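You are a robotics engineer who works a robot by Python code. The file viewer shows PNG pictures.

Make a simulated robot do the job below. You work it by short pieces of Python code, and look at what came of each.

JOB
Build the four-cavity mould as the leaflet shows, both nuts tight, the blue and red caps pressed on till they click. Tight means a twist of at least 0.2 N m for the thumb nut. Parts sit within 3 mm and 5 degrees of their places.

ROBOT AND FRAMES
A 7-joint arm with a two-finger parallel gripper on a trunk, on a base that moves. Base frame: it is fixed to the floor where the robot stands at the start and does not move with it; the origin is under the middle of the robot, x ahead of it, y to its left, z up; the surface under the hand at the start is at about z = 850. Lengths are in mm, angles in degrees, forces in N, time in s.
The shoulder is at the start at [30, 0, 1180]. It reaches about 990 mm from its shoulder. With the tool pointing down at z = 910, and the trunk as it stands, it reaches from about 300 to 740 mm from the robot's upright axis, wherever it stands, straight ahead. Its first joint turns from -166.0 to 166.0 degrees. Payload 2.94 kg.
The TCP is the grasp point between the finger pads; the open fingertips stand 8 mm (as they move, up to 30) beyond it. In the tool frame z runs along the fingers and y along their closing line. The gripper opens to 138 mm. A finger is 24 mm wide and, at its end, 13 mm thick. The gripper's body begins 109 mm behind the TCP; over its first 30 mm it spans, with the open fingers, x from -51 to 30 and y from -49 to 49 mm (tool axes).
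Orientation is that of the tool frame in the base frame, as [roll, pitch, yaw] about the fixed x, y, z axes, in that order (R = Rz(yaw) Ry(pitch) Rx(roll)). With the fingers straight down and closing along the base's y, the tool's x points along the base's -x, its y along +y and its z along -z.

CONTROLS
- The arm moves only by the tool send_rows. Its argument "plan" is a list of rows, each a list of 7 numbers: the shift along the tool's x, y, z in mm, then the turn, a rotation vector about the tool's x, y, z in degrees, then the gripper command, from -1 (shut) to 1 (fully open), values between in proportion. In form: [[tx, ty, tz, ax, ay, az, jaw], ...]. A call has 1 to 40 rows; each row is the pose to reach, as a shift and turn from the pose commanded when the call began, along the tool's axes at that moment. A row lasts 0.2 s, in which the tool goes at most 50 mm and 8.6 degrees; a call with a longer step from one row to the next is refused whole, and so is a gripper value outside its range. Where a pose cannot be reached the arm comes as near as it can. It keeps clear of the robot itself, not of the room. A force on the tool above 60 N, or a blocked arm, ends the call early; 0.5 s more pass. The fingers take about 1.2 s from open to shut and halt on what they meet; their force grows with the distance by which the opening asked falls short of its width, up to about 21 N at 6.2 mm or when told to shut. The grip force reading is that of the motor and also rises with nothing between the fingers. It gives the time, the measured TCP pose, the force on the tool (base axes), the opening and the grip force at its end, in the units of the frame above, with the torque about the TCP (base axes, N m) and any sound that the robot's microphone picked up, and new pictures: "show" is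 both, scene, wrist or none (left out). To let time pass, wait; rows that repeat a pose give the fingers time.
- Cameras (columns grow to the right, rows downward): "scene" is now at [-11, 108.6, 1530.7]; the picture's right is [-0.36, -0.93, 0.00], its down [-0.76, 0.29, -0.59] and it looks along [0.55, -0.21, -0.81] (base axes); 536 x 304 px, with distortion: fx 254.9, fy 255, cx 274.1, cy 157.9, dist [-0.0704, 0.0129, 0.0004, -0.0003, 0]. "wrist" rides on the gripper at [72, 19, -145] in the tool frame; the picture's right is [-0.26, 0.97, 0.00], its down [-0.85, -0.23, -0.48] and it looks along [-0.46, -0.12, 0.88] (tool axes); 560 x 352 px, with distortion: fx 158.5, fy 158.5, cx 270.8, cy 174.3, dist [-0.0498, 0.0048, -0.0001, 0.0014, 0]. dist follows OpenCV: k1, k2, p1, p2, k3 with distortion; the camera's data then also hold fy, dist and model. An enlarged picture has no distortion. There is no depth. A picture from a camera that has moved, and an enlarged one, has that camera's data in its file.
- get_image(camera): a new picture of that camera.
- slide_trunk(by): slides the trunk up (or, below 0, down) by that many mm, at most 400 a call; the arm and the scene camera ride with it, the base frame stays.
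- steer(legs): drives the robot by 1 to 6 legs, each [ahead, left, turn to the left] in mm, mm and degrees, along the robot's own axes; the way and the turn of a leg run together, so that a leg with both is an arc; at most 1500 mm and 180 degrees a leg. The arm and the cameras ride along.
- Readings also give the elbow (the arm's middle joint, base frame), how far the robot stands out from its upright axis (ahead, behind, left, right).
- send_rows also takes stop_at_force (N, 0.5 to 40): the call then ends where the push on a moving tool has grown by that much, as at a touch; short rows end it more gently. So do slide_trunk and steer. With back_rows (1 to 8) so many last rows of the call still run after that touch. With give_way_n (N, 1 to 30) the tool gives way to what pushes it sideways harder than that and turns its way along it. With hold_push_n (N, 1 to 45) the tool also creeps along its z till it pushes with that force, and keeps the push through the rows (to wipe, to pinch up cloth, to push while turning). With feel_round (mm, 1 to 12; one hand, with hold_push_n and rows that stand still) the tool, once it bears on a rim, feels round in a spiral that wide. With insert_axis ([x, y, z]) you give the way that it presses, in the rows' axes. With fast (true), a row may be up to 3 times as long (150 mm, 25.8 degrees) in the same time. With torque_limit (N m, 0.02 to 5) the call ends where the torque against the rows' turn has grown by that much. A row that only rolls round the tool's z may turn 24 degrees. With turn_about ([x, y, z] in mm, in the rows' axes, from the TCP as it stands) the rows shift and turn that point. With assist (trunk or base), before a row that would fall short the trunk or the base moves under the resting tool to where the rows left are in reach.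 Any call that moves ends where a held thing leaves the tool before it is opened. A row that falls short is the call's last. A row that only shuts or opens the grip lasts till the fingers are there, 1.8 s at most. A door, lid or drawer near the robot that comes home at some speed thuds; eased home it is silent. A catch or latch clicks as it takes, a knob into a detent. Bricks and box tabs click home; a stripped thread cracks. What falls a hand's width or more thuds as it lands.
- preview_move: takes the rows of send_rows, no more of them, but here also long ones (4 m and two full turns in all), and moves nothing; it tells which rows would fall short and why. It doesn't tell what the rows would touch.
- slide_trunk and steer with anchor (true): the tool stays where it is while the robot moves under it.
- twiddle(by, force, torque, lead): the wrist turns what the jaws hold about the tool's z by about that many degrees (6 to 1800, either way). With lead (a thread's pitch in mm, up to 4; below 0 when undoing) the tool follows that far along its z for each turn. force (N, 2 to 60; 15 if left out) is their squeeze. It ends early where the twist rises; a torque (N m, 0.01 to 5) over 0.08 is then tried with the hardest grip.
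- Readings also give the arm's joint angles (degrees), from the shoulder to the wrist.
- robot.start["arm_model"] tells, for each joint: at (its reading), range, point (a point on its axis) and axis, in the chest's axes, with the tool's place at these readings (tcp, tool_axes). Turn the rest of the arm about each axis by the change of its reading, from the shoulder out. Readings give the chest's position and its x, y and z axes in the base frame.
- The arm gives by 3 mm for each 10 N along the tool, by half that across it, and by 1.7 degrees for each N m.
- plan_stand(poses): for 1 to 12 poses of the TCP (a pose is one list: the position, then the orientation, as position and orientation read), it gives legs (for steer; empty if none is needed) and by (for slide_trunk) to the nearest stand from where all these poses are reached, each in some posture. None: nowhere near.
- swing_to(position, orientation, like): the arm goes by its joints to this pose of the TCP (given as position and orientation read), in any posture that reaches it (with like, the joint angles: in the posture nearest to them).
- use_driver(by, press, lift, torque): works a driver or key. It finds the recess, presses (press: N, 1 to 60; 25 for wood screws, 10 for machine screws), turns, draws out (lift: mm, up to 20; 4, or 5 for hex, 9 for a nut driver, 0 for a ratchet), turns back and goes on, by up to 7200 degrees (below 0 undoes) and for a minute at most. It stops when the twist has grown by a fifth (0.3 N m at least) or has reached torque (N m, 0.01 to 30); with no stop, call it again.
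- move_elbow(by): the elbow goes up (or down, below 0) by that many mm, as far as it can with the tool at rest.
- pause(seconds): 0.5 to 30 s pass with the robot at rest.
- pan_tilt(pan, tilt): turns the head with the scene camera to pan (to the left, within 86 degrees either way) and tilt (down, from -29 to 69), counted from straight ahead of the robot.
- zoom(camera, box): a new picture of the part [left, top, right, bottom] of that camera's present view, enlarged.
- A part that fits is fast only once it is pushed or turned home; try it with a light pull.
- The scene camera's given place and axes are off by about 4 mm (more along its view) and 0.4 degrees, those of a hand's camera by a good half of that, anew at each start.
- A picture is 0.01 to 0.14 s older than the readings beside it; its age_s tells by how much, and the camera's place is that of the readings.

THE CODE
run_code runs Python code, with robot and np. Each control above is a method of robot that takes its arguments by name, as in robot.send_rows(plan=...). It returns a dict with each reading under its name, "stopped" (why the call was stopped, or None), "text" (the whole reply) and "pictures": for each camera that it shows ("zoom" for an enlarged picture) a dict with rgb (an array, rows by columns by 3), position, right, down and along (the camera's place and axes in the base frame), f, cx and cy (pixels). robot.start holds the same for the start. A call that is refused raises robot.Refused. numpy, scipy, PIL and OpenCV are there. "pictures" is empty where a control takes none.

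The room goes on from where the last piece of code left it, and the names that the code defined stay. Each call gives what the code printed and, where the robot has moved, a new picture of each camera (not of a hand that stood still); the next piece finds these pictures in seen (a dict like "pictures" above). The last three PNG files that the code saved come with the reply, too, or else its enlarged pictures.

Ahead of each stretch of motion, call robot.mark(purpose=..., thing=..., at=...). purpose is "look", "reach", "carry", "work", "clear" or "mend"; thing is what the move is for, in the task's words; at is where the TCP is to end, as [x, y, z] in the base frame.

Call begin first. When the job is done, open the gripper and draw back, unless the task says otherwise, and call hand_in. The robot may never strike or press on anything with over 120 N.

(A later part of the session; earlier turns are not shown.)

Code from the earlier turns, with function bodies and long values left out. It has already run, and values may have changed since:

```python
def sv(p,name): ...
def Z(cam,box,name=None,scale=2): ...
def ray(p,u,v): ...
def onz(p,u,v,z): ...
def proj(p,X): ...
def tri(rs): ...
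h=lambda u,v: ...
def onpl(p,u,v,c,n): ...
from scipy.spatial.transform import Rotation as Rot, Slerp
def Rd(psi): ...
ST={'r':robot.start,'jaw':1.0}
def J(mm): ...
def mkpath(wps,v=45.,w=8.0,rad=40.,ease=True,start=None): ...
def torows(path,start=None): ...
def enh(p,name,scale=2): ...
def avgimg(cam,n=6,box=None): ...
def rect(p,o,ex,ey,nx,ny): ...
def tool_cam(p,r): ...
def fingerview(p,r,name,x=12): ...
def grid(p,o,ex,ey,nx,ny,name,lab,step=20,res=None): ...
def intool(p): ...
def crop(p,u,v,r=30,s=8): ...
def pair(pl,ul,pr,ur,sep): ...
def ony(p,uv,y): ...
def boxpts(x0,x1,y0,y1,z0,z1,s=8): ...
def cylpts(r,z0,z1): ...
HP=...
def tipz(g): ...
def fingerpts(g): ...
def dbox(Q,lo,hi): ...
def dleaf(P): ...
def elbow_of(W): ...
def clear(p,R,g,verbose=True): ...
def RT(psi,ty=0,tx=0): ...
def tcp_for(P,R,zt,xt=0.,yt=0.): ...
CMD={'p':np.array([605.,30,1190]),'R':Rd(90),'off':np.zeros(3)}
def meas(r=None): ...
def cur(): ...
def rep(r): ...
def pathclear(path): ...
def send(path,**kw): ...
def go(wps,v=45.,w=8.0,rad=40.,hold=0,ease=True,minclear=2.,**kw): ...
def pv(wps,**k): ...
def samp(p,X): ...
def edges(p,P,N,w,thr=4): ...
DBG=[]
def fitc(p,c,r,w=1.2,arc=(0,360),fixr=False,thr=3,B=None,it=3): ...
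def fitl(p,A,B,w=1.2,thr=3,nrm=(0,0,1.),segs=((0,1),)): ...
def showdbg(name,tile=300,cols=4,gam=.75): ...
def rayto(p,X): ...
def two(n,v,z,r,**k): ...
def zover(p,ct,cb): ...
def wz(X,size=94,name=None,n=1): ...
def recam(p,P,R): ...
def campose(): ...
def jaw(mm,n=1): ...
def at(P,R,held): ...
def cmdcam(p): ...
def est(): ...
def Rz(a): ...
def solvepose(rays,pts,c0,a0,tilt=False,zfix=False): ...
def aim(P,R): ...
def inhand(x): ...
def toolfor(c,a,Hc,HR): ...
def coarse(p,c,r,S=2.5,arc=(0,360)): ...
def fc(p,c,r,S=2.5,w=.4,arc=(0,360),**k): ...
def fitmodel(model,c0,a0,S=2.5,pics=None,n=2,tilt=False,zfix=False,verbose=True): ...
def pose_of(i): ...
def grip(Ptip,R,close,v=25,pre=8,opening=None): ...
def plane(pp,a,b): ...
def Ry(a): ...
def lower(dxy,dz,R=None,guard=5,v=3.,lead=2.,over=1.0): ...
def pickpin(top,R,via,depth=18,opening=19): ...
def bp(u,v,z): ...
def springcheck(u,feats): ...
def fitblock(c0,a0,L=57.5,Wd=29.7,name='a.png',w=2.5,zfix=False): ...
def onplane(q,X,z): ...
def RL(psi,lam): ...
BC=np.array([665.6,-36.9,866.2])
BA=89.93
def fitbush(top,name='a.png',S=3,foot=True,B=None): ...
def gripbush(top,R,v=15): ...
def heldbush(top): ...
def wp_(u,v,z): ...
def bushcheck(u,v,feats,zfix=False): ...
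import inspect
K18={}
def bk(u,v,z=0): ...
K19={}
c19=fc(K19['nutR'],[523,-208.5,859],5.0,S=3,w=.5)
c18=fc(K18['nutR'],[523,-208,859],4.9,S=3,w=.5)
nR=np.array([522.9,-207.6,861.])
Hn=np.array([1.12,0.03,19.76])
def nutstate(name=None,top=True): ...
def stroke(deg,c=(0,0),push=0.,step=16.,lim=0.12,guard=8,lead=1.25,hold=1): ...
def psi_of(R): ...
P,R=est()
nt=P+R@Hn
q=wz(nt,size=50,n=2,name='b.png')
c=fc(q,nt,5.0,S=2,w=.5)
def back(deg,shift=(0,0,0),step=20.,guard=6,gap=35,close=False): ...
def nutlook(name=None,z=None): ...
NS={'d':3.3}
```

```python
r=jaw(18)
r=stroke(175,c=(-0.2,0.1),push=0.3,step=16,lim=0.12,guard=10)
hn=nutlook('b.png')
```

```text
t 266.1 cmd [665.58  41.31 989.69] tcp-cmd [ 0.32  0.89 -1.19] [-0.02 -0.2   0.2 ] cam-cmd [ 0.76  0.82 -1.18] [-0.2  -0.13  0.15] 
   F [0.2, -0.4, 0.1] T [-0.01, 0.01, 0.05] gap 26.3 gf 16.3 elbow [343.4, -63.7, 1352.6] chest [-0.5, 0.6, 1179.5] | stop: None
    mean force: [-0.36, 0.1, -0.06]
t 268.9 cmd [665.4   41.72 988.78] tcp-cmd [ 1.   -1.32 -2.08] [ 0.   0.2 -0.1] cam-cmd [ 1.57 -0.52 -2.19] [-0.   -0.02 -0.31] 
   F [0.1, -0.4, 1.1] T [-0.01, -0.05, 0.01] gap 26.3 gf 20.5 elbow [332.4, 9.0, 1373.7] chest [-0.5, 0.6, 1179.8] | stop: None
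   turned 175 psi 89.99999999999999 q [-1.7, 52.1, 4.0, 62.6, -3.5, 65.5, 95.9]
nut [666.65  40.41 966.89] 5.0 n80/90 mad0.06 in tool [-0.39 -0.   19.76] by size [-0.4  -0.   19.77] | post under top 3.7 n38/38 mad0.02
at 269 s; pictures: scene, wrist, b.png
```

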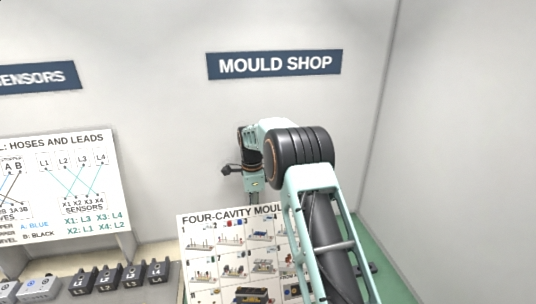

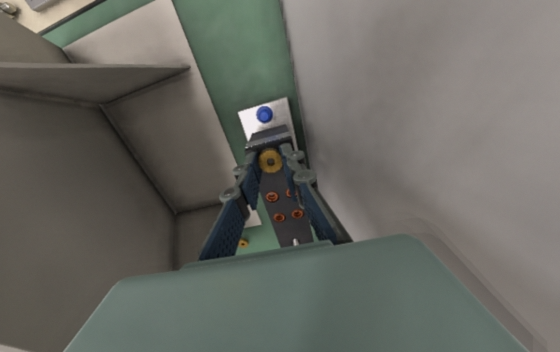

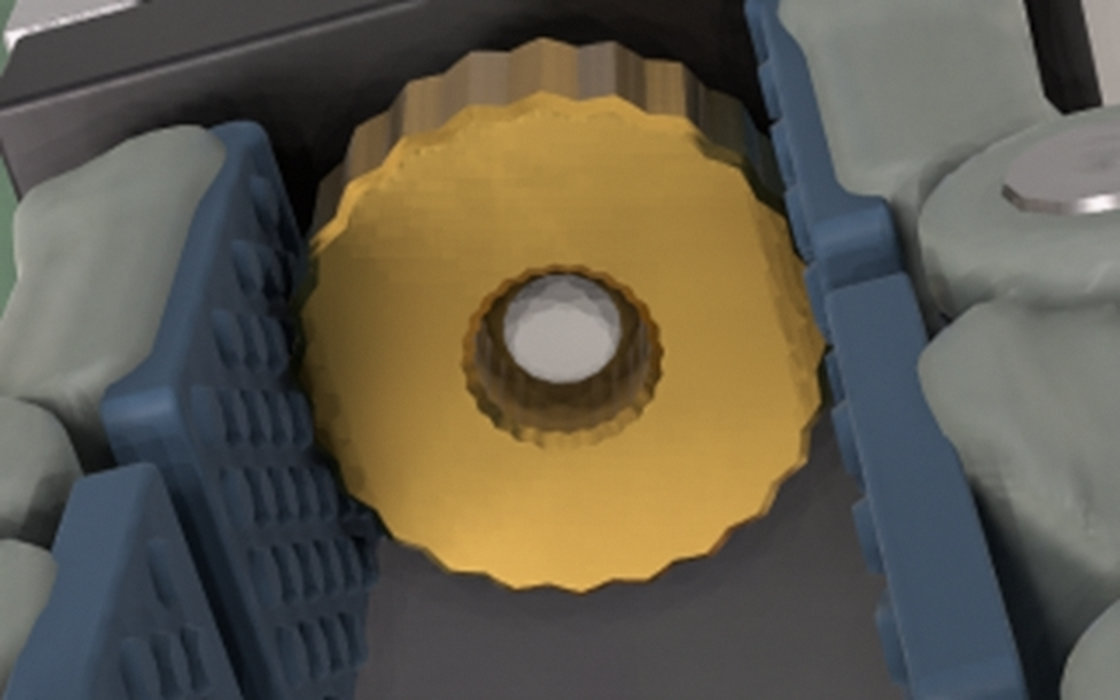

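```python
def cycle(n,hn):
    for k in range(n):
        r=back(175,shift=(0.5*np.clip(hn[0],-1,1),0,-0.3),step=22,guard=8)
        if r['stopped']: return r,hn
        h0=nutlook()
        assert np.hypot(*h0[:2])<1.6
        jaw(18)
        r=stroke(175,c=(0.5*h0[0],0.),push=0.3,step=18,lim=0.12,guard=10)
        hn=nutlook()
        if r['stopped']: return r,hn
    return r,hn
r,hn=cycle(4,hn)
q=wz(est()[0]-[0,0,20],size=70,name='b.png')
```

```text
t 271.4 cmd [665.4   41.52 989.08] tcp-cmd [ 0.5  -1.32 -1.98] [-0.13 -0.29  0.  ] cam-cmd [ 0.83  0.96 -1.54] [-0.01 -0.33 -0.15] 
   F [0.3, -0.4, 0.3] T [0.02, -0.04, -0.02] gap 35.3 gf 0.2 elbow [341.1, -59.9, 1352.2] chest [-0.3, 0.5, 1179.2] | stop: None
   psi 265.0 q [15.0, 56.8, 38.0, 63.3, -33.4, 69.7, -64.1]
nut [666.46  41.37 967.56] 5.001 n90/90 mad0.05 in tool [-0.08 -0.28 19.76] by size [-0.06 -0.28 19.73] | post under top 3.65 n38/38 mad0.02
t 272.6 cmd [665.4   41.52 989.08] tcp-cmd [ 0.8  -1.42 -1.98] [-0.13 -0.29  0.  ] cam-cmd [ 1.16  0.77 -1.53] [-0.   -0.35 -0.14] 
   F [0.2, -0.2, -0.1] T [0.03, 0.03, 0.02] gap 26.6 gf 20.9 elbow [341.1, -59.9, 1352.2] chest [-0.2, 0.5, 1179.2] | stop: None
    mean force: [0.83, -0.17, -0.04]
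t 275.2 cmd [665.41  41.6  988.18] tcp-cmd [ 0.89 -1.2  -1.78] [ 0.1 -0.1 -0.2] cam-cmd [ 1.82 -0.01 -0.7 ] [ 0.24 -0.04 -0.22] 
   F [0.0, -0.1, 1.8] T [0.01, -0.03, 0.03] gap 26.6 gf 20.4 elbow [332.3, 15.1, 1374.3] chest [-0.4, 0.5, 1179.3] | stop: None
   turned 175 psi 89.99999999999999 q [-2.5, 51.8, 2.4, 62.9, -2.0, 65.2, 95.0]
nut [666.88  40.54 967.18] 4.846 n75/90 mad0.10 in tool [-0.52  0.09 19.76] by size [-2.73 -0.51 24.87] | post under top 3.5 n38/38 mad0.02
t 277.9 cmd [665.41  41.34 988.48] tcp-cmd [-0.81 -0.94  0.12] [-0.32 -0.17  0.1 ] cam-cmd [ 0.39  0.73 -0.77] [-0.33 -0.24  0.09] 
   F [-0.4, -0.4, -0.1] T [-0.01, -0.02, 0.04] gap 35.0 gf 0.1 elbow [343.6, -59.5, 1351.0] chest [-0.5, 0.2, 1179.6] | stop: None
   psi 265.0 q [15.1, 57.2, 38.7, 63.2, -34.4, 70.0, -63.7]
nut [665.38  41.83 968.39] 5.005 n90/90 mad0.05 in tool [-0.71 -0.05 19.76] by size [-0.64 -0.03 19.6 ] | post under top 3.01 n38/38 mad0.01
t 278.6 cmd [665.41  41.34 988.48] tcp-cmd [-0.71 -0.94  0.12] [-0.32 -0.17  0.1 ] cam-cmd [ 0.53  0.73 -0.86] [-0.33 -0.25  0.08] 
   F [0.3, -0.3, -0.1] T [0.01, 0.02, 0.03] gap 26.7 gf 17.2 elbow [343.6, -59.5, 1351.0] chest [-0.4, 0.3, 1179.6] | stop: None
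    mean force: [0.08, 0.18, 0.05]
t 281.1 cmd [665.44  42.05 987.57] tcp-cmd [-0.14  0.65 -1.57] [ 0.1 -0.   0. ] cam-cmd [ 0.43 -0.73 -0.68] [ 0.1   0.03 -0.2 ] 
   F [1.0, -0.4, 2.5] T [0.02, -0.02, -0.03] gap 26.7 gf 16.9 elbow [335.1, 13.1, 1372.4] chest [-0.6, 0.3, 1179.4] | stop: None
   turned 175 psi 89.99999999999999 q [-1.8, 52.0, 3.8, 62.9, -3.2, 65.1, 95.6]
nut [665.61  41.07 966.68] 4.889 n83/90 mad0.09 in tool [-0.97  0.03 19.76] by size [-2.57 -0.4  23.42] | post under top 2.81 n38/38 mad0.02
t 283.8 cmd [665.44  41.56 987.87] tcp-cmd [-0.14 -0.06 -0.87] [-0.02 -0.2   0.1 ] cam-cmd [ 0.42 -0.61 -2.84] [-0.24 -0.28  0.21] 
   F [-0.2, 1.1, -0.7] T [-0.01, 0.03, 0.03] gap 34.6 gf 0.1 elbow [339.6, -58.4, 1352.3] chest [-0.2, 0.8, 1178.3] | stop: None
   psi 265.0 q [14.6, 56.9, 37.4, 63.0, -33.1, 69.7, -64.5]
nut [665.44  41.72 966.26] 5.009 n89/90 mad0.05 in tool [-0.52  0.27 19.76] by size [-0.39  0.3  19.47] | post under top 2.39 n38/38 mad0.01
t 284.4 cmd [665.44  41.56 987.87] tcp-cmd [-0.44 -0.16 -0.97] [-0.02 -0.2  -0.2 ] cam-cmd [ 0.08  1.14 -1.63] [-0.19 -0.15 -0.2 ] 
   F [-1.2, -0.4, 0.1] T [0.01, 0.0, 0.05] gap 26.8 gf 16.7 elbow [339.6, -58.4, 1352.3] chest [-0.3, 0.7, 1178.3] | stop: None
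    mean force: [-0.03, -0.17, -0.3]
t 286.8 cmd [665.46  42.08 986.96] tcp-cmd [ 0.64  0.02 -2.16] [ 0.1 -0.1 -0. ] cam-cmd [ 1.49 -0.76 -2.01] [ 0.19 -0.03 -0.1 ] 
   F [-0.2, -0.1, -0.5] T [0.0, -0.04, 0.01] gap 26.8 gf 20.1 elbow [333.1, 16.1, 1372.0] chest [0.8, 0.3, 1179.1] | stop: None
   turned 175 psi 89.99999999999999 q [-2.1, 52.1, 3.2, 62.8, -2.7, 65.1, 95.2]
nut [666.54  40.83 965.11] 4.899 n85/90 mad0.09 in tool [-0.93 -0.   19.76] by size [-2.37 -0.39 23.08] | post under top 2.2 n38/38 mad0.02
t 289.3 cmd [665.46  41.62 987.26] tcp-cmd [ 0.54  0.08 -2.36] [-0.01 -0.1   0.2 ] cam-cmd [ 0.4   1.16 -2.04] [-0.05 -0.17  0.06] 
   F [0.3, -0.1, 0.6] T [-0.02, 0.0, 0.01] gap 34.6 gf 0.1 elbow [339.6, -63.1, 1350.5] chest [0.2, -0.4, 1179.5] | stop: None
   psi 265.0 q [15.2, 57.3, 38.6, 63.0, -33.9, 70.0, -64.0]
nut [666.13  42.45 965.3 ] 5.006 n90/90 mad0.05 in tool [-0.24 -0.14 19.76] by size [-0.16 -0.11 19.57] | post under top 1.78 n38/38 mad0.02
t 289.9 cmd [665.46  41.62 987.26] tcp-cmd [ 0.64 -0.02 -2.46] [ 0.1  -0.01  0.2 ] cam-cmd [ 0.54  1.06 -2.25] [-0.06 -0.18  0.13] 
   F [0.6, 0.0, -0.3] T [-0.01, -0.02, 0.05] gap 26.8 gf 16.4 elbow [339.6, -63.1, 1350.5] chest [0.4, -0.5, 1179.5] | stop: None
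    mean force: [0.57, 0.21, -0.01]
t 292.4 cmd [665.47  41.85 986.35] tcp-cmd [-0.67  0.15 -1.25] [-0.5 -0.2 -0.1] cam-cmd [ 0.71 -1.88 -0.75] [-0.43 -0.1  -0.15] 
   F [0.1, 0.4, 0.3] T [0.0, 0.0, -0.01] gap 26.4 gf 20.1 elbow [334.5, 13.3, 1374.6] chest [0.3, -0.4, 1180.0] | stop: None
   turned 175 psi 89.99999999999999 q [-1.8, 52.0, 4.2, 63.1, -4.2, 64.9, 96.2]
nut [665.53  40.33 965.59] 5.001 n79/90 mad0.06 in tool [-0.5  -0.01 19.76] by size [-0.48 -0.   19.72] | post under top 1.23 n38/38 mad0.01
at 292 s; pictures: scene, wrist, b.png
```

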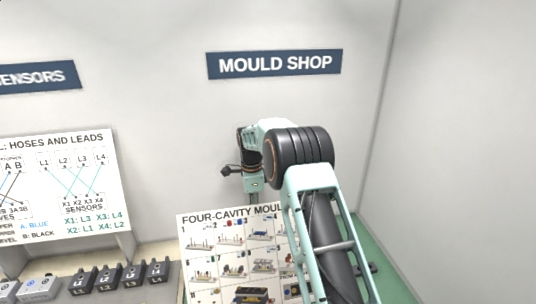

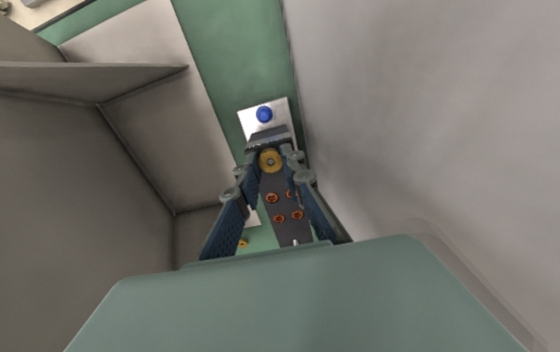

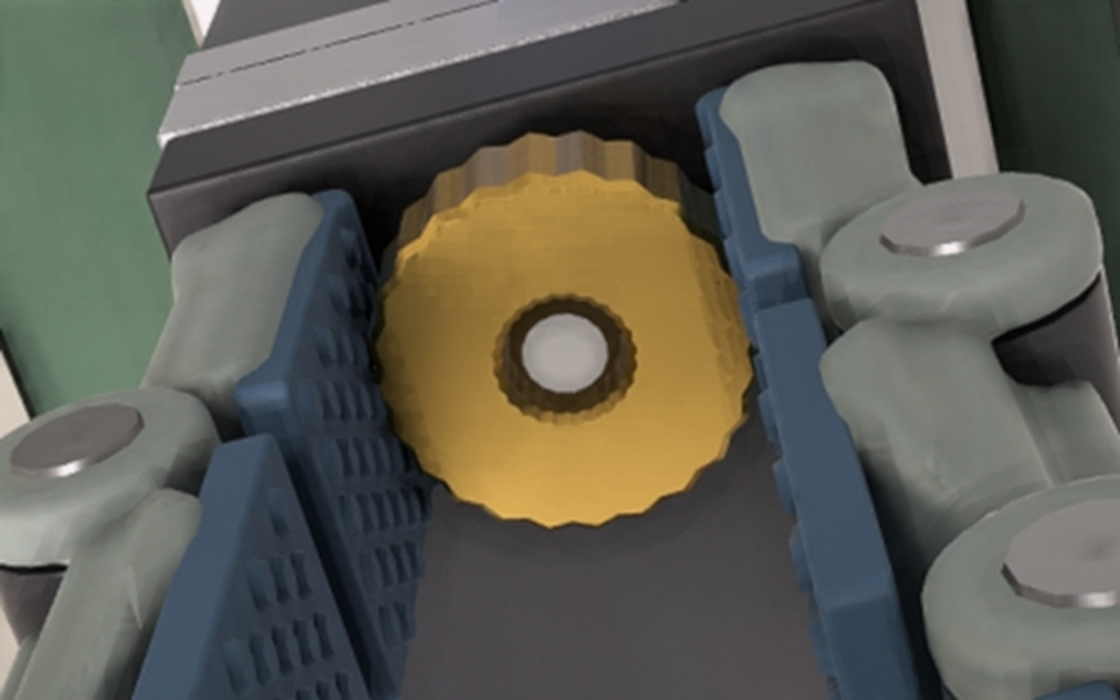

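```python
def cycle(n,hn,step=18):
    for k in range(n):
        r=back(175,shift=(0.4*np.clip(hn[0],-1,1),0,-0.3),step=22,guard=8)
        if r['stopped']: return r,hn
        h0=nutlook()
        assert np.hypot(*h0[:2])<1.6
        jaw(18)
        r=stroke(175,c=(0.4*h0[0],0.),push=0.3,step=step,lim=0.12,guard=10)
        hn=nutlook()
        if r['stopped']: return r,hn
    return r,hn
r,hn=cycle(4,hn,step=12)
q=wz(est()[0]-[0,0,20],size=70,name='b.png')
```

```text
t 295.1 cmd [665.47  41.66 986.65] tcp-cmd [-0.47 -0.06 -1.75] [-0.1   0.01  0.  ] cam-cmd [-0.01 -0.47 -1.26] [-0.15  0.05  0.02] 
   F [-0.7, -0.1, -0.1] T [0.01, 0.01, 0.0] gap 35.1 gf 0.1 elbow [342.4, -60.7, 1348.7] chest [-0.7, 0.4, 1179.8] | stop: None
   psi 265.0 q [15.1, 57.6, 38.7, 62.8, -34.3, 70.1, -63.8]
nut [665.12  42.03 965.39] 5.023 n90/90 mad0.05 in tool [-0.67  0.16 19.76] by size [-0.35  0.25 19.01] | post under top 1.19 n38/38 mad0.01
t 295.8 cmd [665.47  41.66 986.65] tcp-cmd [-0.67 -0.06 -1.65] [-0.1   0.01  0.  ] cam-cmd [-0.19 -0.49 -1.27] [-0.16  0.04  0.02] 
   F [0.8, -0.7, -1.0] T [0.0, -0.03, 0.03] gap 26.1 gf 15.8 elbow [342.4, -60.7, 1348.7] chest [-0.9, 0.4, 1179.8] | stop: None
    mean force: [-0.17, 0.45, 0.23]
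t 299.1 cmd [665.49  42.19 985.75] tcp-cmd [-1.19 -0.09 -2.15] [ 0.1 -0.1 -0. ] cam-cmd [ 1.23 -1.07 -2.69] [0.13 0.03 0.01] 
   F [0.1, -0.6, 0.6] T [-0.07, -0.01, 0.02] gap 25.3 gf 19.4 elbow [336.3, 12.3, 1372.1] chest [-0.8, 0.5, 1179.7] | stop: None
   turned 175 psi 89.99999999999999 q [-1.8, 52.2, 3.8, 62.9, -3.2, 65.0, 95.4]
nut [665.48  40.85 963.57] 5.0 n82/90 mad0.06 in tool [-0.8  -0.04 19.76] by size [-0.8  -0.04 19.75] | post under top 0.63 n38/38 mad0.01
t 301.8 cmd [665.49  41.87 986.05] tcp-cmd [-0.09 -1.27 -0.85] [ 0.19 -0.12 -0.2 ] cam-cmd [-0.76 -0.84 -1.23] [ 0.09 -0.02 -0.15] 
   F [0.0, 0.3, 0.9] T [-0.02, 0.0, -0.03] gap 35.2 gf 0.1 elbow [342.0, -63.3, 1349.5] chest [-0.9, 0.4, 1179.6] | stop: None
   psi 265.0 q [15.1, 57.5, 38.5, 62.9, -33.9, 69.9, -63.9]
nut [665.12  41.3  965.25] 4.994 n90/90 mad0.05 in tool [-0.44  0.01 19.76] by size [-0.53 -0.02 19.96] | post under top 0.6 n38/38 mad0.01
t 302.9 cmd [665.49  41.87 986.05] tcp-cmd [-0.09 -1.37 -0.95] [ 0.19 -0.12 -0.1 ] cam-cmd [-0.74 -0.94 -1.34] [ 0.08 -0.01 -0.1 ] 
   F [0.6, -0.8, -0.2] T [-0.01, 0.0, 0.02] gap 25.5 gf 19.5 elbow [342.0, -63.3, 1349.5] chest [-0.8, 0.4, 1179.6] | stop: None
    mean force: [-0.05, 0.07, -0.05]
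t 306.4 cmd [665.51  42.22 985.14] tcp-cmd [-0.41  0.88 -0.44] [-0.  -0.  -0.2] cam-cmd [ 0.4   0.2  -1.37] [-0.03  0.09 -0.3 ] 
   F [0.7, -1.1, 2.4] T [-0.01, 0.01, 0.02] gap 25.5 gf 20.0 elbow [333.7, 7.8, 1375.4] chest [-1.0, 0.5, 1180.3] | stop: None
   turned 175 psi 89.99999999999999 q [-1.7, 52.3, 4.2, 62.9, -3.7, 65.0, 96.0]
nut [665.54  42.22 964.48] 4.987 n87/90 mad0.05 in tool [-0.53  0.05 19.76] by size [-0.71  0.   20.17] | post under top -0.02 n38/38 mad0.01
t 309.1 cmd [665.51  42.01 985.44] tcp-cmd [-0.71  1.09 -1.24] [-0.2   0.02  0.  ] cam-cmd [ 0.94  1.85 -2.4 ] [-0.25 -0.08  0.04] 
   F [0.3, 0.8, 0.4] T [0.0, -0.01, 0.01] gap 35.0 gf 0.1 elbow [344.1, -60.9, 1350.3] chest [-0.8, 0.4, 1179.3] | stop: None
   psi 265.0 q [15.0, 57.5, 38.5, 63.0, -34.2, 70.0, -63.8]
nut [666.03  43.37 963.86] 5.005 n90/90 mad0.05 in tool [-0.   -0.4  19.76] by size [ 0.06 -0.38 19.61] | post under top -0.03 n38/38 mad0.01
t 309.6 cmd [665.51  42.01 985.44] tcp-cmd [ 0.19 -0.81 -2.34] [-0.21 -0.08  0.  ] cam-cmd [ 1.29  1.84 -2.4 ] [-0.26 -0.11  0.07] 
   F [1.1, -0.5, 0.1] T [0.02, -0.01, 0.02] gap 25.9 gf 13.5 elbow [343.4, -60.6, 1349.9] chest [-0.7, 0.4, 1179.3] | stop: None
    mean force: [0.26, -0.43, 0.33]
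t 312.8 cmd [665.51  42.01 984.67] tcp-cmd [-0.21 -0.51 -2.07] [-0.06  0.08 -0.  ] cam-cmd [ 0.03 -1.04 -1.65] [-0.12  0.24 -0.04] 
   F [-1.4, 0.5, 0.5] T [-0.05, 0.02, -0.13] gap 25.0 gf 19.0 elbow [337.3, -2.8, 1368.8] chest [-0.9, 0.5, 1179.4] | stop: stopped in row 13: the torque grew by the amount asked; the commanded pose is now the measured one
    stopped in row 13: the torque grew by the amount asked; the commanded pose is now the measured one
   turned 135.79995748290705 psi 129.20004251709292 q [1.8, 52.6, 10.9, 62.9, -9.6, 65.4, 59.7]
nut [666.08  40.24 963.05] 5.009 n89/90 mad0.05 in tool [-1.2  -0.05 19.76] by size [-1.07 -0.02 19.47] | post under top -0.52 n38/38 mad0.02
at 313 s; pictures: scene, wrist, b.png
```

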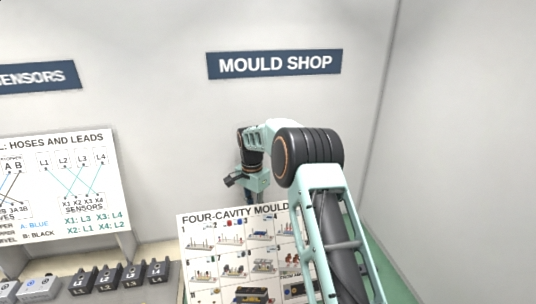

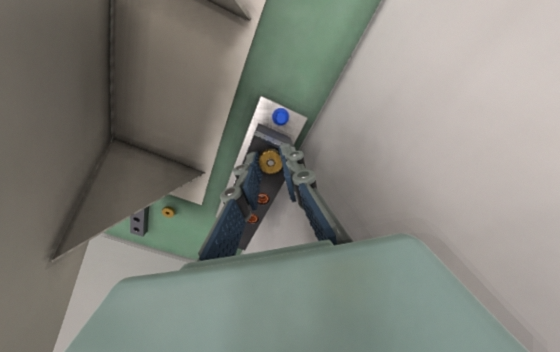

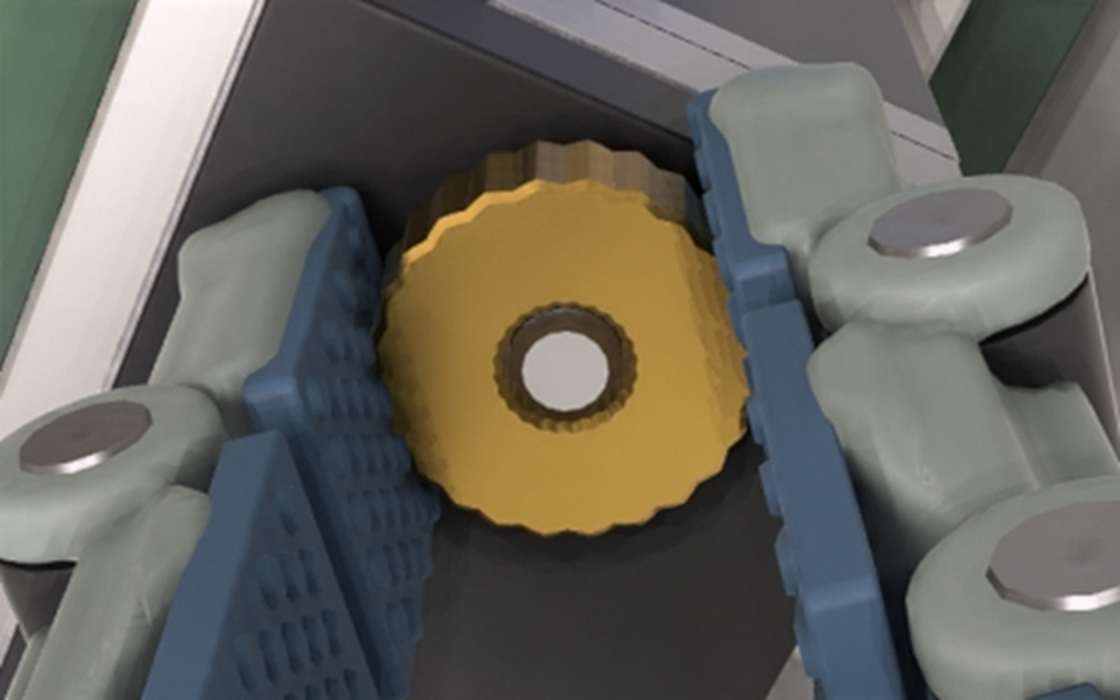

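```python
def knurl(name=None):
    """phase of the nut's knurl in the world frame (deg, mod 15) from the rim radius"""
    P,R=est();nt=P+R@[-.8,0,19.76];q=wz(nt,size=50,n=3,name=name);c,rr,s=fc(q,nt,5.0,S=2.5,w=.5);DBG.clear()
    ps=psi_of(R);a=np.radians(ps+180+np.arange(-50,50,.5));N=np.stack([np.cos(a),np.sin(a),0*a],1)
    E,g=edges(q,c+13.6*N,N,.9,1.5);rad=np.linalg.norm((E-c)[:,:2],axis=1);rad=rad[g]-np.polyval(np.polyfit(a[g],rad[g],2),a[g]);a=a[g]
    best=max(range(18,32),key=lambda k:abs(np.sum(rad*np.exp(1j*k*a))));z=np.sum(rad*np.exp(1j*24*a))
    return best,round(float(np.degrees(np.angle(z))/24%15),2),round(float(abs(z)/len(a)*2),2)
def baseyaw():
    A=bp(60,36,0);B=bp(128,36,0);q=wz((A+B)/2,size=110,n=2);return q
print(knurl())
RE=[(116,0,17.5,6.2),(116,0,0,13.4,dict(arc=(40,200),fixr=True))]
x0,_,_=fitmodel(RE+[(20,14,84,6.15,dict(w=.5))],BC,BA,S=2.5);DBG.clear()
r=stroke(24,c=(-1.,0.),push=0.,step=1.2,lim=0.42,guard=None,hold=3)
print(knurl('b.png'))
x0,_,_=fitmodel(RE+[(20,14,84,6.15,dict(w=.5))],BC,BA,S=2.5);DBG.clear()
```

```text
(24, 2.82, 0.19)
   (116, 0, 17.5) [665.63  77.72 883.7 ] 6.29 n90/90 mad0.05
   (116, 0, 0) [665.74  77.77 866.2 ] 13.4 n40/40 mad0.03
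   (20, 14, 84) [654.08 -14.84 950.2 ] 6.04 n50/90 mad0.15
 pose [669.18 -38.97 859.82  91.36   0.    -0.  ] res 0.05
t 319.4 cmd [665.88  42.2  984.58] tcp-cmd [-0.38  0.7  -2.08] [-0.22  0.04  0.6 ] cam-cmd [ 0.81 -1.52 -1.15] [-0.1  0.   0.5] 
   F [-0.1, -0.1, -0.4] T [0.02, 0.03, 0.18] gap 26.5 gf 21.2 elbow [334.3, 9.8, 1370.8] chest [-0.8, 0.4, 1179.4] | stop: None
    mean force: [-0.75, -0.21, 0.24]
   turned 24 psi 105.20004251709294 q [-0.9, 52.4, 5.6, 62.8, -5.0, 65.1, 80.7]
(23, 9.23, 0.19)
   (116, 0, 17.5) [666.15  79.03 883.7 ] 6.25 n90/90 mad0.06
   (116, 0, 0) [666.2   79.14 866.2 ] 13.4 n40/40 mad0.03
   (20, 14, 84) [651.63 -17.06 950.2 ] 6.18 n64/90 mad0.04
 pose [665.55 -36.86 866.57  89.69   0.    -0.  ] res 0.05
at 319 s; pictures: scene, wrist, b.png
```

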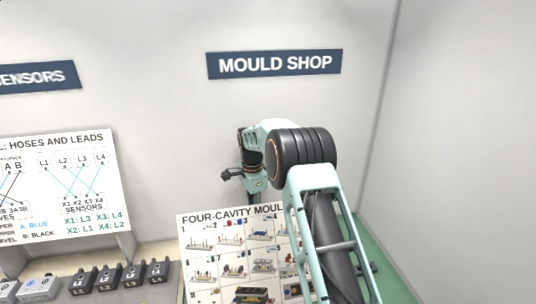

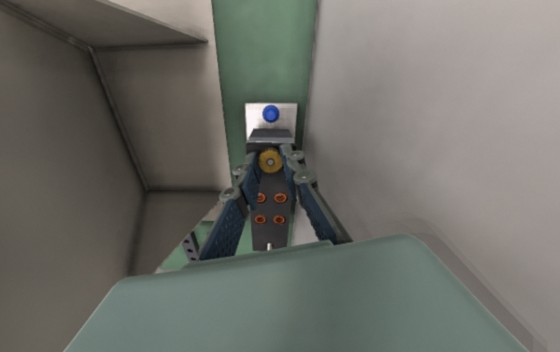

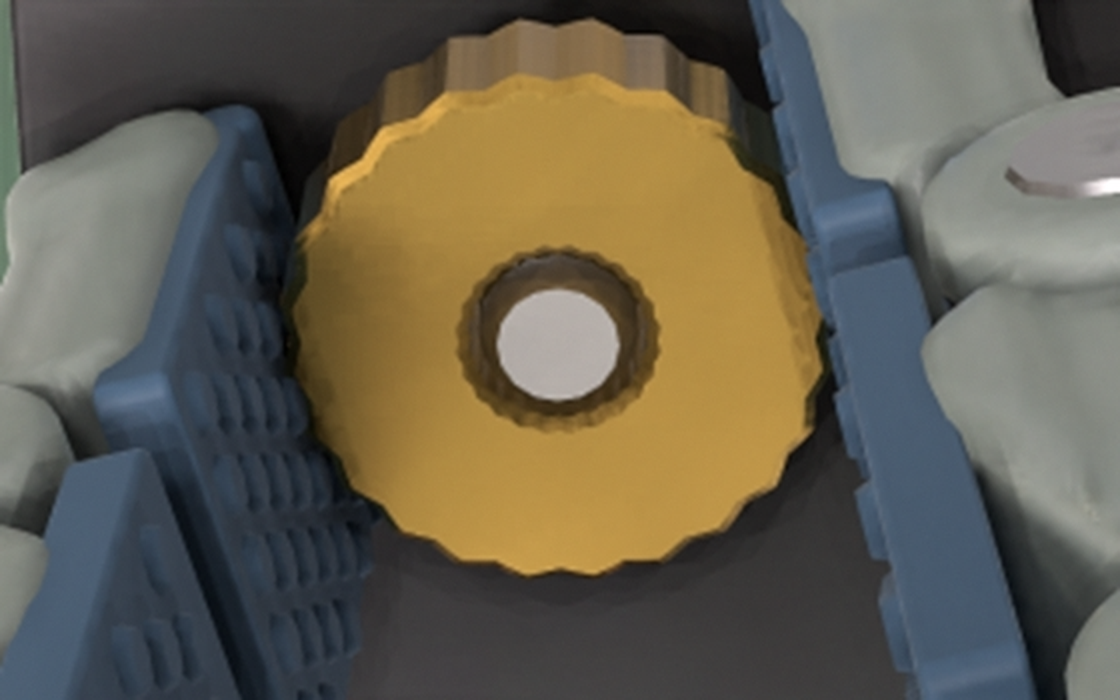

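```python
r=stroke(19,c=(-1.,0.),push=0.,step=1.2,lim=0.17,guard=None,hold=3)
print(knurl('b.png'))
REFb=[(116,0,17.5,6.2),(116,0,0,13.4,dict(arc=(20,160),fixr=True)),(-20,14,84,6.15,dict(w=.5)),(-79,0,98.7,3.0)]
x0,_,_=fitmodel(REFb,BC,BA,S=2.5);DBG.clear()
```

```text
t 323.3 cmd [666.21  42.23 984.52] tcp-cmd [-0.71  0.87 -2.02] [-0.11 -0.09  0.5 ] cam-cmd [ 0.73 -0.73 -1.71] [0.02 0.08 0.39] 
   F [-3.1, 0.0, 0.8] T [0.04, 0.01, -0.02] gap 26.6 gf 20.4 elbow [337.2, 16.2, 1373.3] chest [-0.9, 0.4, 1179.4] | stop: None
    mean force: [-2.77, -0.26, -0.18]
   turned 19 psi 86.20004251709294 q [-3.1, 52.3, 1.4, 62.8, -1.3, 65.0, 97.8]
(23, 8.68, 0.19)
   (116, 0, 17.5) [666.52  79.4  883.7 ] 6.21 n90/90 mad0.06
   (116, 0, 0) [666.55  79.51 866.2 ] 13.4 n35/35 mad0.03
   (-20, 14, 84) [651.95 -57.38 950.2 ] 6.14 n90/90 mad0.02
   (-79, 0, 98.7) [ 664.56 -115.2   964.9 ] 2.81 n36/90 mad0.10
 pose [665.62 -36.7  866.2   89.52   0.     0.  ] res 0.8
at 323 s; pictures: scene, wrist, b.png
```

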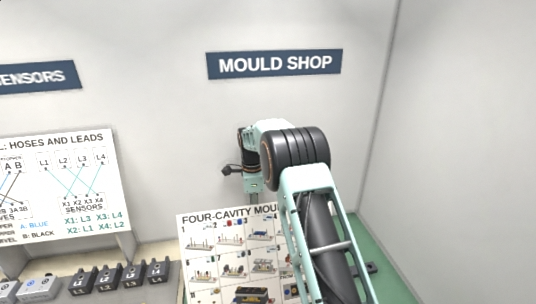

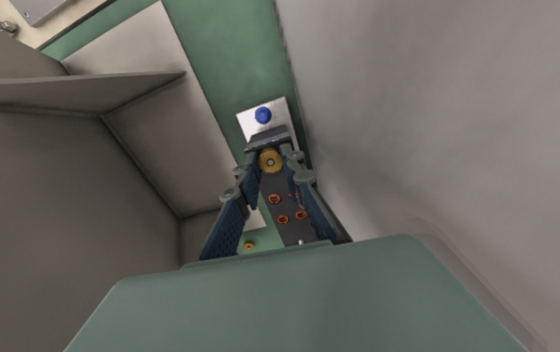

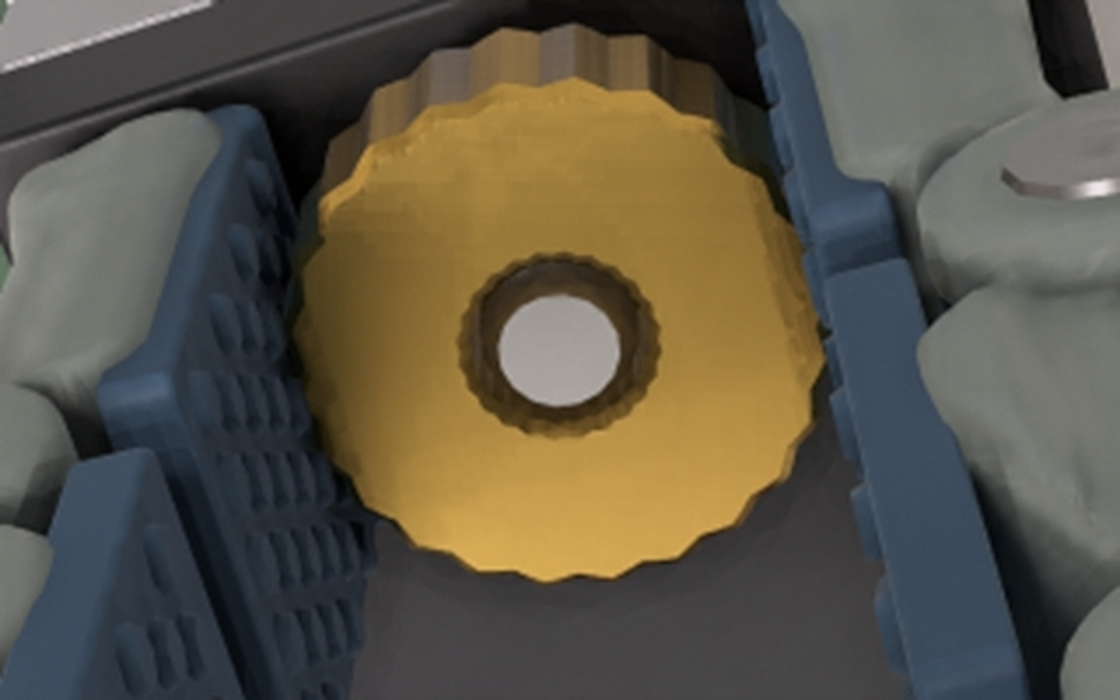

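```python
hn=nutlook()
r=back(210-psi_of(CMD['R']),shift=(0.8*hn[0],-0.0,-0.3),step=22,guard=8)
hn=nutlook('b.png');print(knurl())
```

```text
nut [666.09  41.76 962.9 ] 5.024 n90/90 mad0.05 in tool [-0.53 -0.1  19.76] by size [-0.2  -0.01 18.98] | post under top -0.54 n38/38 mad0.01
t 325.4 cmd [666.18  41.81 984.82] tcp-cmd [-0.48 -0.61 -1.32] [-0.05  0.09  0.8 ] cam-cmd [ 0.33 -0.04 -1.76] [-0.13  0.08  0.43] 
   F [0.3, -0.7, -0.6] T [0.0, 0.03, 0.0] gap 35.5 gf 0.0 elbow [339.0, -37.9, 1359.5] chest [-0.8, 0.4, 1179.3] | stop: None
   psi 209.99999999999997 q [9.4, 54.8, 26.3, 62.5, -23.2, 67.5, -14.8]
nut [665.47  42.28 963.52] 4.997 n86/90 mad0.05 in tool [ 0.11  1.02 19.76] by size [ 0.07  1.01 19.84] | post under top -0.55 n38/38 mad0.01
(24, 8.84, 0.2)
at 325 s; pictures: scene, wrist, b.png
```

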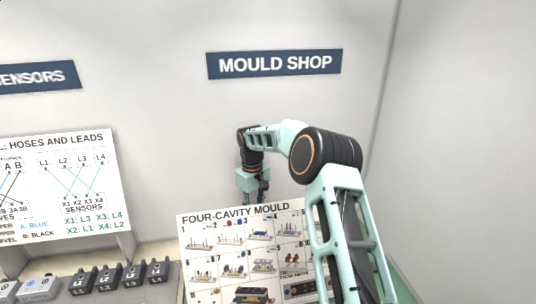

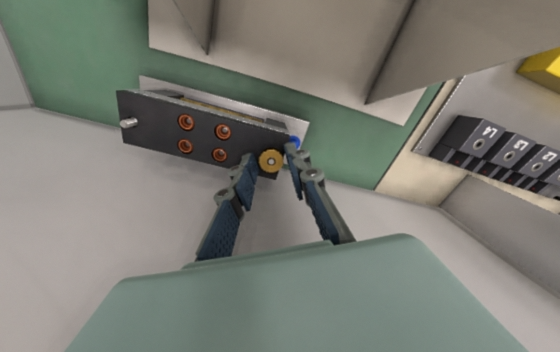

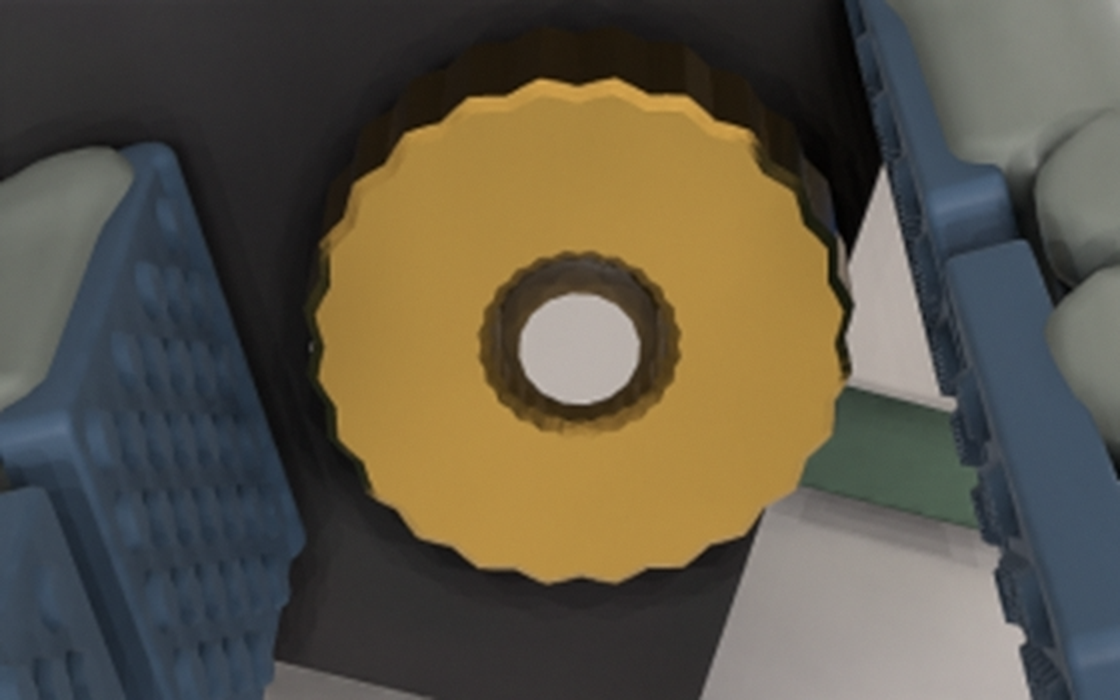

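```python
r=go([(CMD['p']+CMD['R']@[0,0.7,0],None,None,3)],ease=False)
p0,R0=cur()
r=robot.twiddle(by=45,force=30,torque=0.3,lead=1.25);print(r['text'])
ST['r']=r;P,R=meas(r);CMD['R']=Rd(psi_of(R));ST['jaw']=J(r['finger_gap']);rep(r)
hn=nutlook('b.png');print(knurl())
```

```text
rows 1 min clear (('rear/wx', np.float64(4.1393810164723845)), array([666.,  42., 985.]))
t 325.9 cmd [665.83  42.41 984.82] tcp-cmd [-0.93 -0.11 -0.92] [0.  0.  0.4] cam-cmd [-1.11  0.69 -1.3 ] [-0.14  0.11  0.5 ] 
   F [0.2, 0.3, 0.3] T [0.0, -0.03, -0.01] gap 35.5 gf 0.1 elbow [339.4, -36.3, 1358.5] chest [-0.9, 0.5, 1179.3] | stop: None
t: 336.0
position: [665.3, 42.0, 983.8]
orientation: [-179.9, -0.1, -153.3]
wrist_force: [0.9, 0.4, 0.3]
mean force: [-0.12, 0.06, -0.06]
torque: [0.01, -0.02, -0.02]
finger_gap: 37.7
gripper_force: 0.1
joint angles: [8.8, 54.5, 25.0, 62.7, -22.1, 67.1, -11.4]
elbow: [337.0, -32.1, 1361.4]
trunk travel left (down, up): [-399.0, 55.0]
robot x, y, heading: [1.8, -0.6, -0.1]
stands out: [719.0, 283.0, 283.0, 283.0]
chest position: [-0.8, 0.4, 1179.3]
chest axes: [[1.0, 0.0, 0.0], [0.0, 1.0, 0.0], [0.0, 0.0, 1.0]]
head pan, tilt: [-12.1, 30.0]
fingers rolled: 1.0
strokes: 2
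stopped: the twist at the wrist rose to the torque asked for
t 336.0 cmd [665.83  42.41 984.82] tcp-cmd [-0.53 -0.41 -1.02] [-0.13  0.04  0.  ] cam-cmd [ 0.43  0.62 -1.2 ] [-0.11  0.05 -0.05] 
   F [0.9, 0.4, 0.3] T [0.01, -0.02, -0.02] gap 37.7 gf 0.1 elbow [337.0, -32.1, 1361.4] chest [-0.8, 0.4, 1179.3] | stop: the twist at the wrist rose to the torque asked for
    mean force: [-0.12, 0.06, -0.06] / fingers rolled: 1.0 / strokes: 2 / stopped: the twist at the wrist rose to the torque asked for
nut [665.61  42.34 963.95] 4.998 n86/90 mad0.05 in tool [ 0.19 -0.05 19.76] by size [ 0.17 -0.06 19.81] | post under top -0.56 n38/38 mad0.01
(24, 5.26, 0.2)
at 336 s; pictures: scene, wrist, b.png
```

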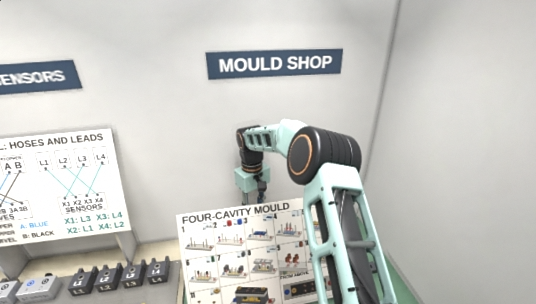

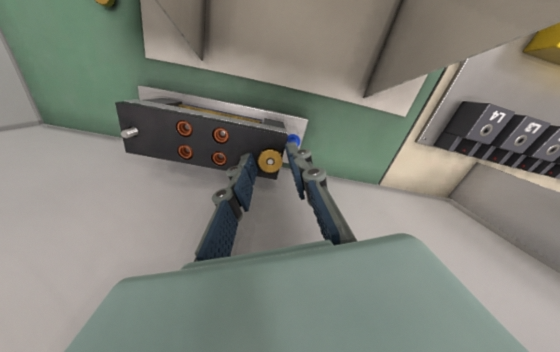

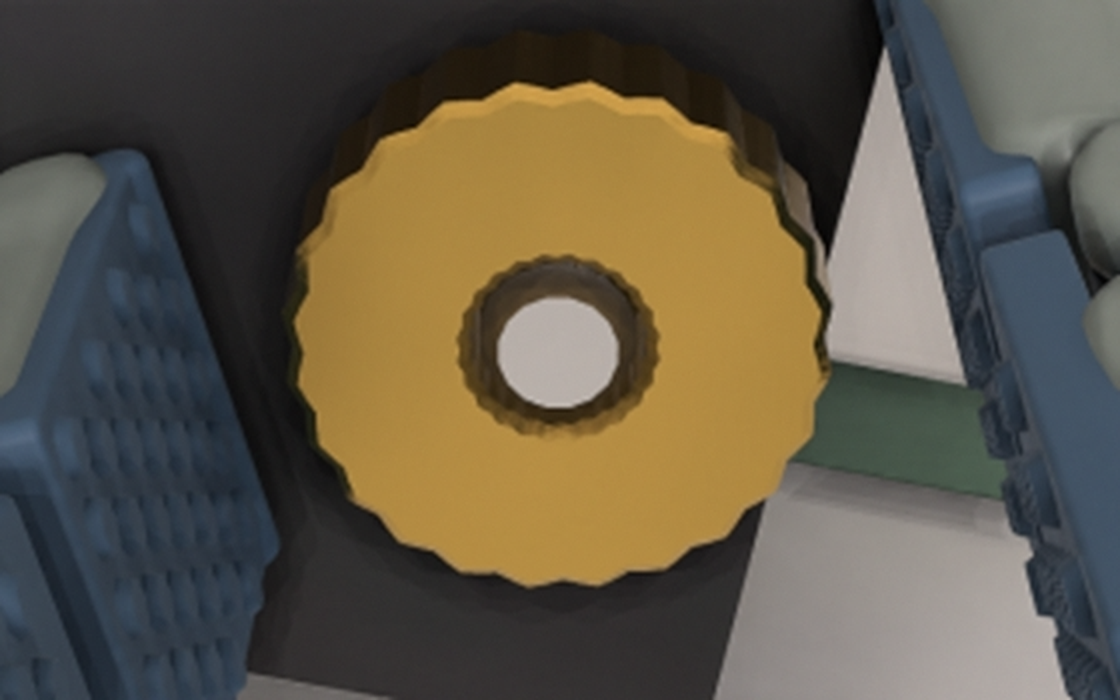

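```python
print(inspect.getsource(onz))
q=K18['nutR'];print('rack foot edge',onz(q,(296/2,0),848.5),onz(q,(0,380/2),848.5))
q=K18['b'];print('rack foot corner',onz(q,(228/2,110/2),848.5))
for z in(870,875,880,885): print(z,'rack top corner',onz(q,(175/2,122/2),z))
print(tri([rayto(K19['nutR'],c19[0]),rayto(K18['nutR'],c18[0])]))
nR=np.array([522.9,-207.4,861.3])
R80=Rd(80);pg=tcp_for(nR-[0,0,10.3],R80,29.7)
for psi in(76,78,80,82,84):
    print(psi,end=' ');clear(tcp_for(nR-[0,0,10.3],Rd(psi),29.7),Rd(psi),38)
for tx,ty,dz in((3,-1.5,16),(4,-1.5,16),(3,-1,14),(2,-1,8)):
    Rh=RT(80,ty,tx);print(tx,ty,dz,end=' ');clear(tcp_for(nR+[0,0,dz-10.3],Rh,29.7),Rh,38)
```

```text
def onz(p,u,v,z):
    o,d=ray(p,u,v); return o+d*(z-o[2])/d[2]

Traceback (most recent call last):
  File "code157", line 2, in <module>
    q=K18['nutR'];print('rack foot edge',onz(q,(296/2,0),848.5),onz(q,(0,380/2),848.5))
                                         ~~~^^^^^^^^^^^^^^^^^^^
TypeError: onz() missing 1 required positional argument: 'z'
at 336 s; pictures: none, as the robot has not moved
```

```python
q=K18['nutR'];print('rack foot edge',onz(q,296/2,0,848.5),onz(q,0,380/2,848.5))
q=K18['b'];print('rack foot corner',onz(q,228/2,110/2,848.5))
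for z in(870,875,880,885): print(z,'rack top corner',onz(q,175/2,122/2,z))
nR=np.array([522.9,-207.4,861.3])
R80=Rd(80);pg=tcp_for(nR-[0,0,10.3],R80,29.7)
HP.pop('held',None)
for psi in(76,78,80,82,84):
    print(psi,end=' ');clear(tcp_for(nR-[0,0,10.3],Rd(psi),29.7),Rd(psi),38)
for tx,ty,dz in((3,-1.5,16),(4,-1.5,16),(3,-1,14),(2,-1,8)):
    Rh=RT(80,ty,tx);print(tx,ty,dz,end=' ');clear(tcp_for(nR+[0,0,dz-10.3],Rh,29.7),Rh,38)
w=robot.get_image(camera='wrist')['pictures']['wrist']
```

```text
rack foot edge [ 474.83 -203.77  848.5 ] [ 474.81 -272.74  848.5 ]
rack foot corner [ 475.27 -313.57  848.5 ]
870 rack top corner [ 476.65 -309.24  870.  ]
875 rack top corner [ 478.71 -304.92  875.  ]
880 rack top corner [ 480.78 -300.6   880.  ]
885 rack top corner [ 482.85 -296.28  885.  ]
76 [('body/leaf', 3.5), ('wrist/leaf', 5.4), ('strut/leaf', 9.8), ('fore/leaf', 20.9)]
78 [('body/leaf', 4.9), ('wrist/leaf', 5.5), ('strut/leaf', 8.4), ('fore/leaf', 20.9)]
80 [('wrist/leaf', 5.6), ('body/leaf', 6.4), ('strut/leaf', 7.0), ('fore/leaf', 20.9)]
82 [('strut/leaf', 5.6), ('wrist/leaf', 5.7), ('body/leaf', 7.9), ('cam/leaf', 20.8)]
84 [('strut/leaf', 4.2), ('wrist/leaf', 5.6), ('body/leaf', 9.4), ('cam/leaf', 18.4)]
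3 -1.5 16 [('strut/leaf', 9.7), ('body/leaf', 9.9), ('wrist/leaf', 11.3), ('cam/leaf', 24.0)]
4 -1.5 16 [('body/leaf', 10.1), ('wrist/leaf', 11.3), ('strut/leaf', 13.1), ('fing/leaf', 26.7)]
3 -1 14 [('body/leaf', 8.8), ('wrist/leaf', 9.4), ('strut/leaf', 10.3), ('cam/leaf', 25.3)]
2 -1 8 [('body/leaf', 8.9), ('wrist/leaf', 9.4), ('strut/leaf', 9.9), ('cam/leaf', 25.0)]
at 336 s; pictures: none, as the robot has not moved
```

```python
Rh=RT(80,-1.5,3.2);hov=tcp_for(nR+[0,0,6],Rh,29.7)
wps=[(CMD['p']+[0,0,22],None,None,18),(np.array([650,10,1035.]),Rd(195),38),(np.array([635,-150,1030.]),Rd(125),38),(np.array([612,-216,975.]),Rd(82),38,40),(np.array([575,-213,908.]),Rh,38,30),(hov,Rh,38,14)]
pv(wps,rad=35)
```

```text
(('rear/wx', np.float64(3.984414854818283)), array([666.,  42., 989.]))
25 every row is in reach
at 336 s; pictures: scene, wrist
```

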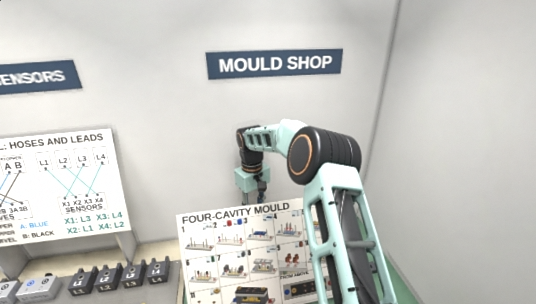

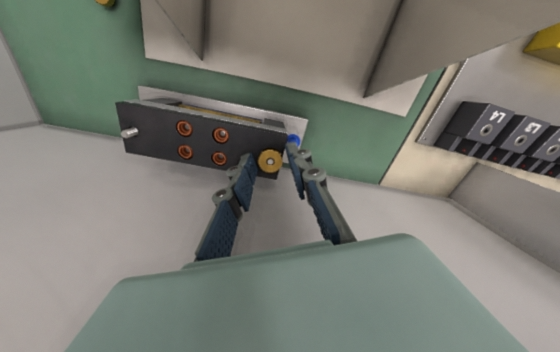

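```python
robot.mark(purpose='reach',thing='thumb nut',at=[523,-207.4,881])
r=go(wps[:-1],rad=35,hold=1)
s0=Z('scene',[290,130,400,260],'a.png')
print(proj(s0,np.array([[548,-162,1117.],[500,-162,1035.]])))
q=wz(nR,size=70,n=2,name='b.png');c=fc(q,nR,5.0,S=3,w=.5);print(c);K21={'nutR':q};c21=c;DBG.clear()
```

```text
rows 23 min clear (('rear/wx', np.float64(3.984414854818283)), array([666.,  42., 989.]))
t 340.8 cmd [ 575. -213.  908.] tcp-cmd [-2.1 -0.8 -0.6] [ 0.09  0.07 -0.13] cam-cmd [ 0.26 -1.87 -0.07] [ 0.06  0.21 -0.23] 
   F [-0.4, -0.8, -0.4] T [0.02, 0.06, 0.0] gap 37.7 gf 0.0 elbow [317.9, -105.1, 1369.4] chest [-0.6, 0.3, 1179.7] | stop: None
[[228.5  141.99]
 [236.48 217.67]]
(array([ 522.36, -208.26,  861.3 ]), 4.973994601649276, 'n63/90 mad0.06')
at 341 s; pictures: scene, wrist, a.png, b.png
```

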